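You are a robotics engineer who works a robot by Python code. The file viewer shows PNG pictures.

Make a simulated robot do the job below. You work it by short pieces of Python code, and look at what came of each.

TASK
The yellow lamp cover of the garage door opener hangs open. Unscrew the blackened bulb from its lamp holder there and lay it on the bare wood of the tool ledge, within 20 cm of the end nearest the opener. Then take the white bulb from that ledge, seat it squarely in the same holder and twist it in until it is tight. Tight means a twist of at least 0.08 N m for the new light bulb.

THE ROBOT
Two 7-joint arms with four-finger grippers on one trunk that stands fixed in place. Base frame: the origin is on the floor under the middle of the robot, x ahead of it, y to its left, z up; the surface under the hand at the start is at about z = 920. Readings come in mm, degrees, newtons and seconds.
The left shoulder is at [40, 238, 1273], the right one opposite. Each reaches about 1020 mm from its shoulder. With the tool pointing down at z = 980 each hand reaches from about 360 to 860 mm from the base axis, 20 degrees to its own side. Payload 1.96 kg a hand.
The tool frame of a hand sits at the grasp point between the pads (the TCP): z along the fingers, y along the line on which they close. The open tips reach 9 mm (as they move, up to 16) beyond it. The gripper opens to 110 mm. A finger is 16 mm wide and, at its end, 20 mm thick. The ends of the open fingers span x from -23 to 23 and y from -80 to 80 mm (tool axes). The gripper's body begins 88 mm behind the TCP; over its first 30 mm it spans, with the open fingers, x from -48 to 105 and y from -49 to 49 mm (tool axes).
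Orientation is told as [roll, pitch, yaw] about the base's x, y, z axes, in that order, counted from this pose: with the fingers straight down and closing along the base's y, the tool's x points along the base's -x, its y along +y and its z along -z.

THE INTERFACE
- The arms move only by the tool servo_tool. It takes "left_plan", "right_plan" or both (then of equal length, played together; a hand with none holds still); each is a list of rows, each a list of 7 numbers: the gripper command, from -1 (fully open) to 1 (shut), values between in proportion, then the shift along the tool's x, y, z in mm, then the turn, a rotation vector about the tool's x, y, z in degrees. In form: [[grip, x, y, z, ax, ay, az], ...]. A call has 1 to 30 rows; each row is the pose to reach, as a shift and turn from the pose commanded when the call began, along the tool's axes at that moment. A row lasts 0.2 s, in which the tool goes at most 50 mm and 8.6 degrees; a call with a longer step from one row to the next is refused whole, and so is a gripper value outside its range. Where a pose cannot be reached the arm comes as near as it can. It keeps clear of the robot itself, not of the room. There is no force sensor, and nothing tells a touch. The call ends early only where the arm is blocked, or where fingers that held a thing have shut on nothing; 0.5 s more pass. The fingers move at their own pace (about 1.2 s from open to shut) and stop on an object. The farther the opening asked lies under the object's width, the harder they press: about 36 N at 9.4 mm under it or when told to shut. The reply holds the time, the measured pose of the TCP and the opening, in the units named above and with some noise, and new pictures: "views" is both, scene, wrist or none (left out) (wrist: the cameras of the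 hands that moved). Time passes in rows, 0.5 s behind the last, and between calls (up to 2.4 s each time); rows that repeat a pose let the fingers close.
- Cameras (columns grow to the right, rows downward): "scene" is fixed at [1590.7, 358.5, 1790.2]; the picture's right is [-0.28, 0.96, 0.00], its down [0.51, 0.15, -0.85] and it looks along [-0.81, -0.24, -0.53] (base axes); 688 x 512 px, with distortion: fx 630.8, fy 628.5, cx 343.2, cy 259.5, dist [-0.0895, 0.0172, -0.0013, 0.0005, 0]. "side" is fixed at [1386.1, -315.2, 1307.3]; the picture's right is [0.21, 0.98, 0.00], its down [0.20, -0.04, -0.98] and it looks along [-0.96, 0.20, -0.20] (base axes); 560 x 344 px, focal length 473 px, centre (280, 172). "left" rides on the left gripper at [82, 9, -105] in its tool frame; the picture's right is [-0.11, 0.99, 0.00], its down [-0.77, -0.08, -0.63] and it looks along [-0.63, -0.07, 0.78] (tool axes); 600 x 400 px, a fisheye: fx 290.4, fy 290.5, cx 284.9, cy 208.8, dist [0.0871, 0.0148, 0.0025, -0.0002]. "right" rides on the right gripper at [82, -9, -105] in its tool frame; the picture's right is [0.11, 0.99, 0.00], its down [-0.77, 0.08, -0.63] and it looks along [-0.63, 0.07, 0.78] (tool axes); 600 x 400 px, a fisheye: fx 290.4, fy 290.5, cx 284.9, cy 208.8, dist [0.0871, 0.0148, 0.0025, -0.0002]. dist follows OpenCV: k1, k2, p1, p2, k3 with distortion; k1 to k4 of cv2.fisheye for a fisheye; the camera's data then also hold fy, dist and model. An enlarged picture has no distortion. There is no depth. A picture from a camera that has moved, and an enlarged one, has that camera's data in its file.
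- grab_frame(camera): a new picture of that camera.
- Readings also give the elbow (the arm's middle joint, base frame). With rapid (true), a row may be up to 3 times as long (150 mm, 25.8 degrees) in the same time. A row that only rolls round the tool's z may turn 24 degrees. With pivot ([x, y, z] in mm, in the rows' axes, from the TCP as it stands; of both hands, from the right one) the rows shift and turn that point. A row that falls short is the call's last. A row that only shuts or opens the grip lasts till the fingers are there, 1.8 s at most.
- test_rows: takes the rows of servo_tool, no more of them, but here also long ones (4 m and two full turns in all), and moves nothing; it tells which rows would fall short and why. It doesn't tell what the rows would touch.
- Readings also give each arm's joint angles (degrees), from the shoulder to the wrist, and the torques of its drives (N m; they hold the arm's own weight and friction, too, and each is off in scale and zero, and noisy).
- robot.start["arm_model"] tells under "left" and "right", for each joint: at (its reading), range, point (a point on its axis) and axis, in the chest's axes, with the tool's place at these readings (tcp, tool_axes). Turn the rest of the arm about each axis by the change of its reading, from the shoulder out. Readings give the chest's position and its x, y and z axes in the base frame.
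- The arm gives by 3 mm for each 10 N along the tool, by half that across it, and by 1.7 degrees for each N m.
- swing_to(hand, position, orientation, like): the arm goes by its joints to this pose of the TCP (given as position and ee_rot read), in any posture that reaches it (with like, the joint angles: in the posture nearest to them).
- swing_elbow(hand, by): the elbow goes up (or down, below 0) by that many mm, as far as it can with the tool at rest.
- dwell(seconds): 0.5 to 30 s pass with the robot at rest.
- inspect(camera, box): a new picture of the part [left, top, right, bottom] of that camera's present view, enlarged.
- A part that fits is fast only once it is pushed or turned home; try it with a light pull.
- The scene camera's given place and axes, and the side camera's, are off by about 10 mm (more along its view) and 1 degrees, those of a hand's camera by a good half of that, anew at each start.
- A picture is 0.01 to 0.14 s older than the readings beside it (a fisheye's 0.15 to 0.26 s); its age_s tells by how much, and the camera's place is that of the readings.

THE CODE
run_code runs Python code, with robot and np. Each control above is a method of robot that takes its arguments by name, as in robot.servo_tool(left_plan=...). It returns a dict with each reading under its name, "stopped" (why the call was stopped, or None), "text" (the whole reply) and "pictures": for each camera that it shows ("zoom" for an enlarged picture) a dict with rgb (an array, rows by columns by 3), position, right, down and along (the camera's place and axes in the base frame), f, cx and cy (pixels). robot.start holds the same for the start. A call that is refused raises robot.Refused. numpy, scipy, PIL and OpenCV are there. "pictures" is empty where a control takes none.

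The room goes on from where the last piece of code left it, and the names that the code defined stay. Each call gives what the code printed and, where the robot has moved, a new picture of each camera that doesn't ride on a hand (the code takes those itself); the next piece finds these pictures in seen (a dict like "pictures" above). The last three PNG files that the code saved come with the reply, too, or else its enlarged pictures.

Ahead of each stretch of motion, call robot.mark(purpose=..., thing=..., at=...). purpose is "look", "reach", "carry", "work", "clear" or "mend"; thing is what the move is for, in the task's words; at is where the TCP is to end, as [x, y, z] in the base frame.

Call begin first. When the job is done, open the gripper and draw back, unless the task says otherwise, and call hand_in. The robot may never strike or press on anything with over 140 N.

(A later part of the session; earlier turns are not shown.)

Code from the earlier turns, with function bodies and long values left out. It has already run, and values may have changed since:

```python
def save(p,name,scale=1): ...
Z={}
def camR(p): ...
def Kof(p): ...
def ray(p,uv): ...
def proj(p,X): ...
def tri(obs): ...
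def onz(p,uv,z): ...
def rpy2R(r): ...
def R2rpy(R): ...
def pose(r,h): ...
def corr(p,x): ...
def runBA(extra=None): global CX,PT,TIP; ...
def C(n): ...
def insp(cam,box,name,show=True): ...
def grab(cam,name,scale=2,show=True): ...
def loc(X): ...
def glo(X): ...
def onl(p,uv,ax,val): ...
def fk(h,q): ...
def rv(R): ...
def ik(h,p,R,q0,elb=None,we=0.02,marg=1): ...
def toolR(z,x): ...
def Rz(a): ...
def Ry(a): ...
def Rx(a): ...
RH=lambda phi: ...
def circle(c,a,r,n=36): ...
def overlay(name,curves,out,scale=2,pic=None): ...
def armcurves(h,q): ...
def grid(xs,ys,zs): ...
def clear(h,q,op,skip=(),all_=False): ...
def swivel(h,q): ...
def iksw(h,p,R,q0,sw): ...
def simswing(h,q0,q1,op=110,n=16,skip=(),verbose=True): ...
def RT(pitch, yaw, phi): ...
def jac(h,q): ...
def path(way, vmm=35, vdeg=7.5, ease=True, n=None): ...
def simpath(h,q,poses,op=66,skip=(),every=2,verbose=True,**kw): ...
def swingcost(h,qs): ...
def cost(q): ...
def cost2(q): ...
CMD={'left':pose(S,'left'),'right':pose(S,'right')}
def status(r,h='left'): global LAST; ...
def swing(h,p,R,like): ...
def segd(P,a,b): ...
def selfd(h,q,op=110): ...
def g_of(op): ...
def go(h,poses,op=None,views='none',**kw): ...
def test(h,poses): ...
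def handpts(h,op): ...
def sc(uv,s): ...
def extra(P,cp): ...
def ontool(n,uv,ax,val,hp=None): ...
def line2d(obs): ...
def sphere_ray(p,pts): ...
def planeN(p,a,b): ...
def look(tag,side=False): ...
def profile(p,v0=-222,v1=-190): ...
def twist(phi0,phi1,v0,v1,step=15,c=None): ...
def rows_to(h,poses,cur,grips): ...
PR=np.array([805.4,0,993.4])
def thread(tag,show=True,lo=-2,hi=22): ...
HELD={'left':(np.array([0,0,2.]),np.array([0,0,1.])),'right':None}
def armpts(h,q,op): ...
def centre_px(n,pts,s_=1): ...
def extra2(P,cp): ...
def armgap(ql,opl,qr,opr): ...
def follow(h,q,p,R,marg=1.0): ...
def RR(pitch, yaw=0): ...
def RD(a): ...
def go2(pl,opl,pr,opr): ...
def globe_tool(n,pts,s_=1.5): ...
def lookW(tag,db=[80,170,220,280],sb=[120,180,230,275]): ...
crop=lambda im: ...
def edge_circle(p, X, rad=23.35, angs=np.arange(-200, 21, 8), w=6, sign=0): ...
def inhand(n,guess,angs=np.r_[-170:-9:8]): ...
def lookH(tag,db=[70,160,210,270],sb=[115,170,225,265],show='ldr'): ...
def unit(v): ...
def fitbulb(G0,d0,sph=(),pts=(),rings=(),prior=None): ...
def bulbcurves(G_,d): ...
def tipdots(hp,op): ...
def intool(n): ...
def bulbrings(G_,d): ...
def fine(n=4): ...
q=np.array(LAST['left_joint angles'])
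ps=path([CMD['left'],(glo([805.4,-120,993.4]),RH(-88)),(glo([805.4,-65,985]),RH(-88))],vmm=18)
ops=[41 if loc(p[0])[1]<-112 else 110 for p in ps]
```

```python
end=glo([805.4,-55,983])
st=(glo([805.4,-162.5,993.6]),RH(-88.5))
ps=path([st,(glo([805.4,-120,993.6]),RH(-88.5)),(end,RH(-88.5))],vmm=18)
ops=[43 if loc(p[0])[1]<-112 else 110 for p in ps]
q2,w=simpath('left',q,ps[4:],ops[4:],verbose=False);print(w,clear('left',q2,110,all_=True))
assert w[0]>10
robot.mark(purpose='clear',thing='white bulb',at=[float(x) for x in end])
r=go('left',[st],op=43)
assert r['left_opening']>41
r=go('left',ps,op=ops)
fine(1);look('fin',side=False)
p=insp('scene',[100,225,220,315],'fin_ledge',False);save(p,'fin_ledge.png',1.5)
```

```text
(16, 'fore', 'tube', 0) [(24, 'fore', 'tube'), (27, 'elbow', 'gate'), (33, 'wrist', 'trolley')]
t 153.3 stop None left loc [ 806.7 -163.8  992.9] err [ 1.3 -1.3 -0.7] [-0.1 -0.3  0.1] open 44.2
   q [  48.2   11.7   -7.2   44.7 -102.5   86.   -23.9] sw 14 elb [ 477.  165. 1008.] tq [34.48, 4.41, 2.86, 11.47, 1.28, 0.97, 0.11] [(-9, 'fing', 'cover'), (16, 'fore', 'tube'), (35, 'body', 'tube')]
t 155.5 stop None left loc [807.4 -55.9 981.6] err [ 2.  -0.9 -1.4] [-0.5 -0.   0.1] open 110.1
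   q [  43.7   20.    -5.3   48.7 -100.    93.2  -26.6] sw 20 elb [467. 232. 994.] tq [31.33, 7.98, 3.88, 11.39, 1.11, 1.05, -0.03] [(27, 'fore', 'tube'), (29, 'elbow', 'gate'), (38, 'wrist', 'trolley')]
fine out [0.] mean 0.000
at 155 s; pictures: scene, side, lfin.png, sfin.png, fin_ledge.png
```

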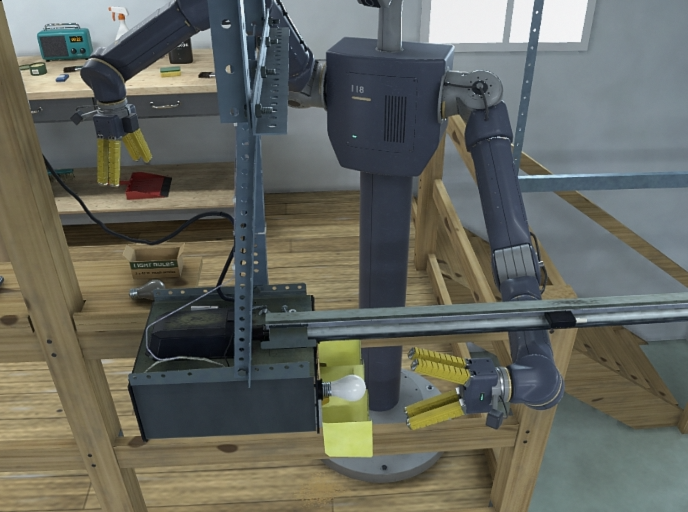

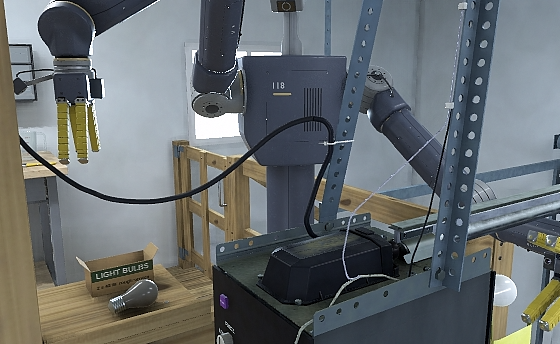

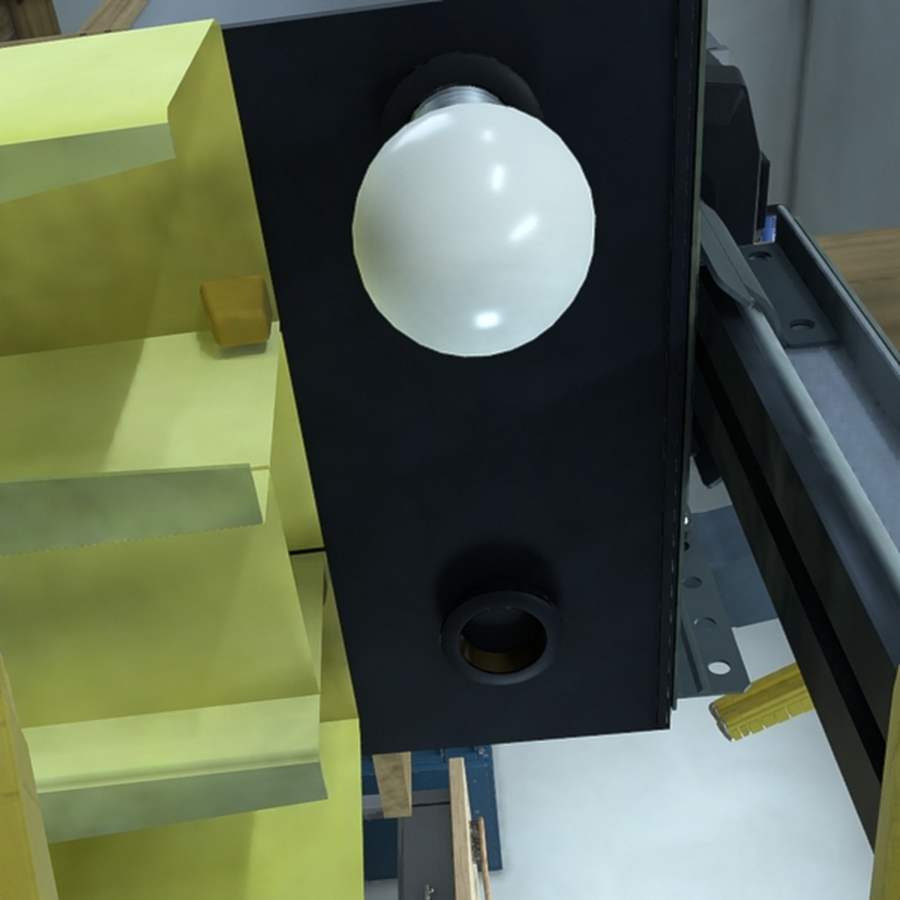

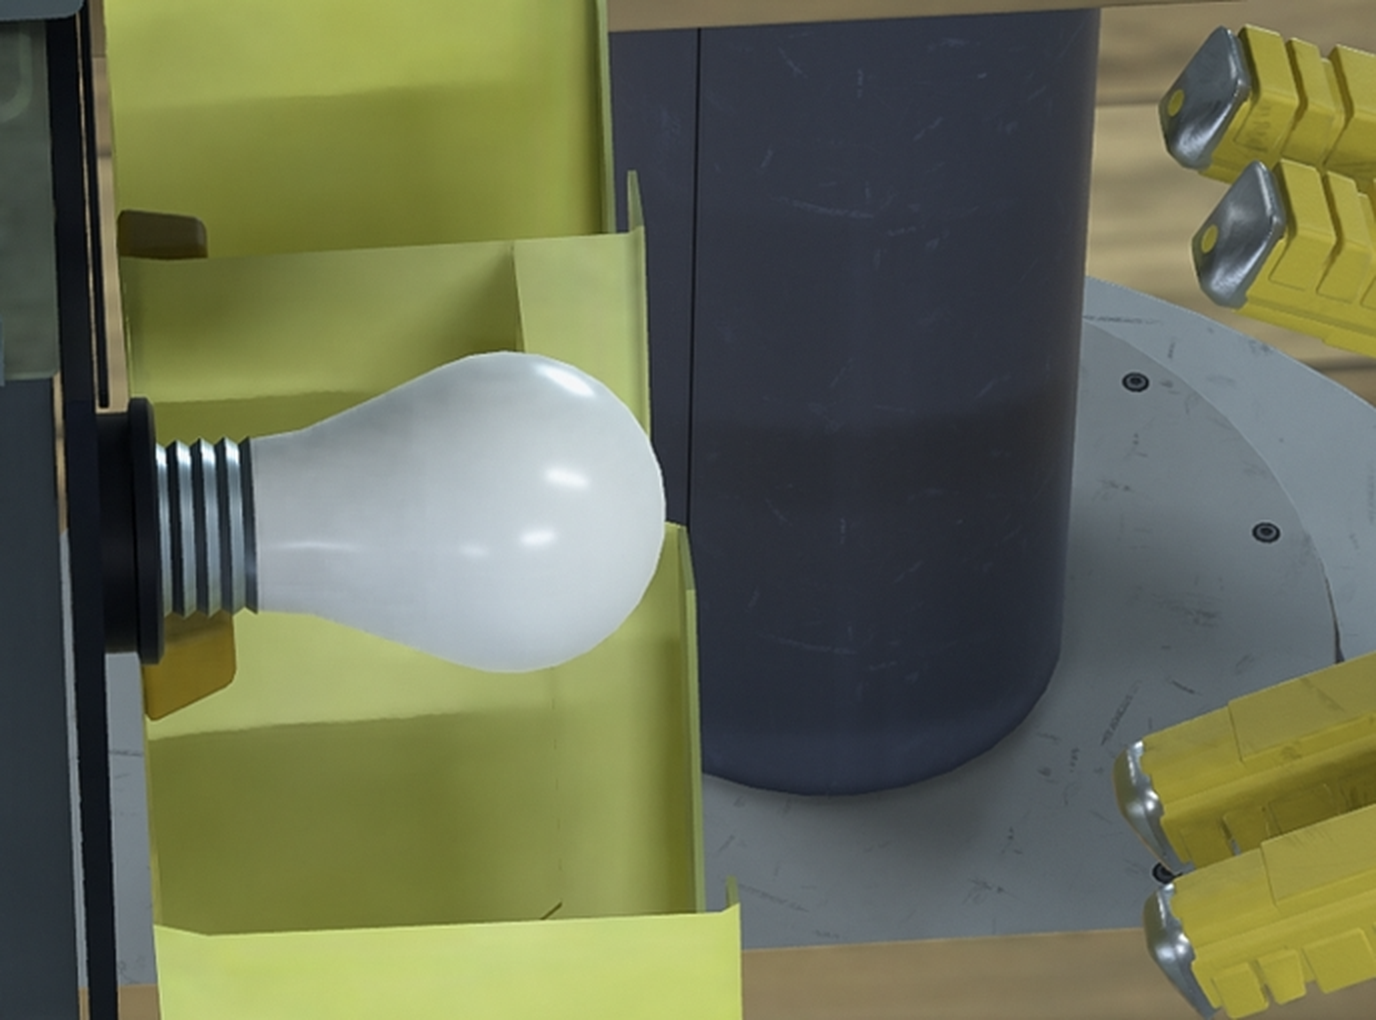

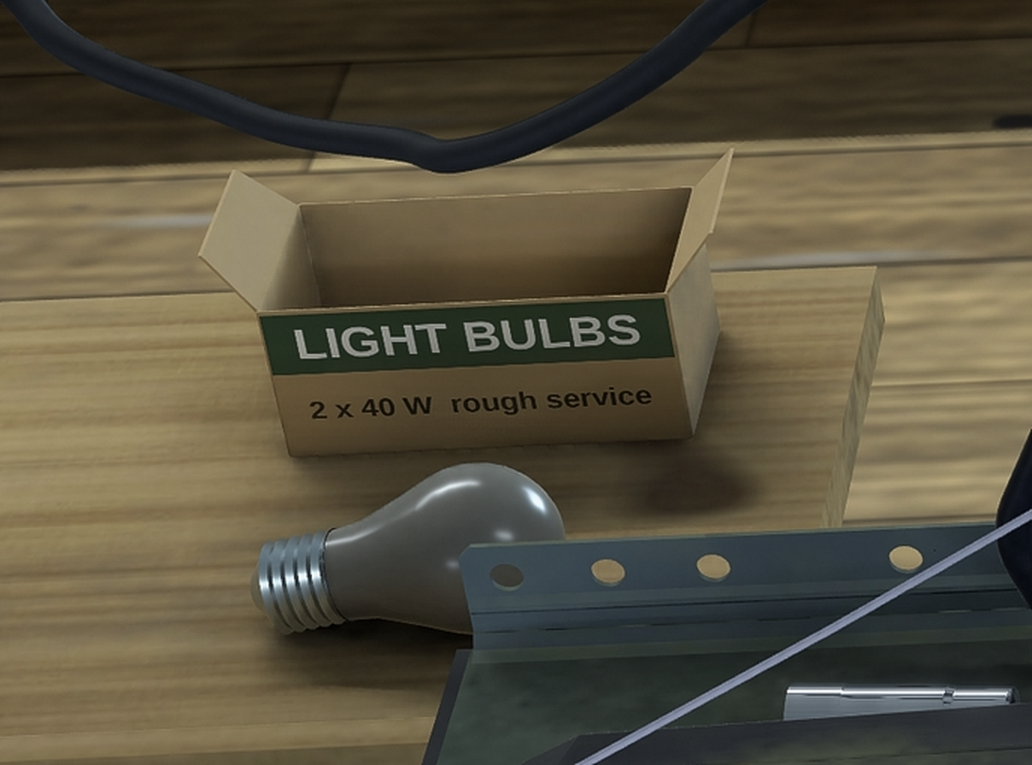

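Request:
hand_in()

```text
Handed in.
```

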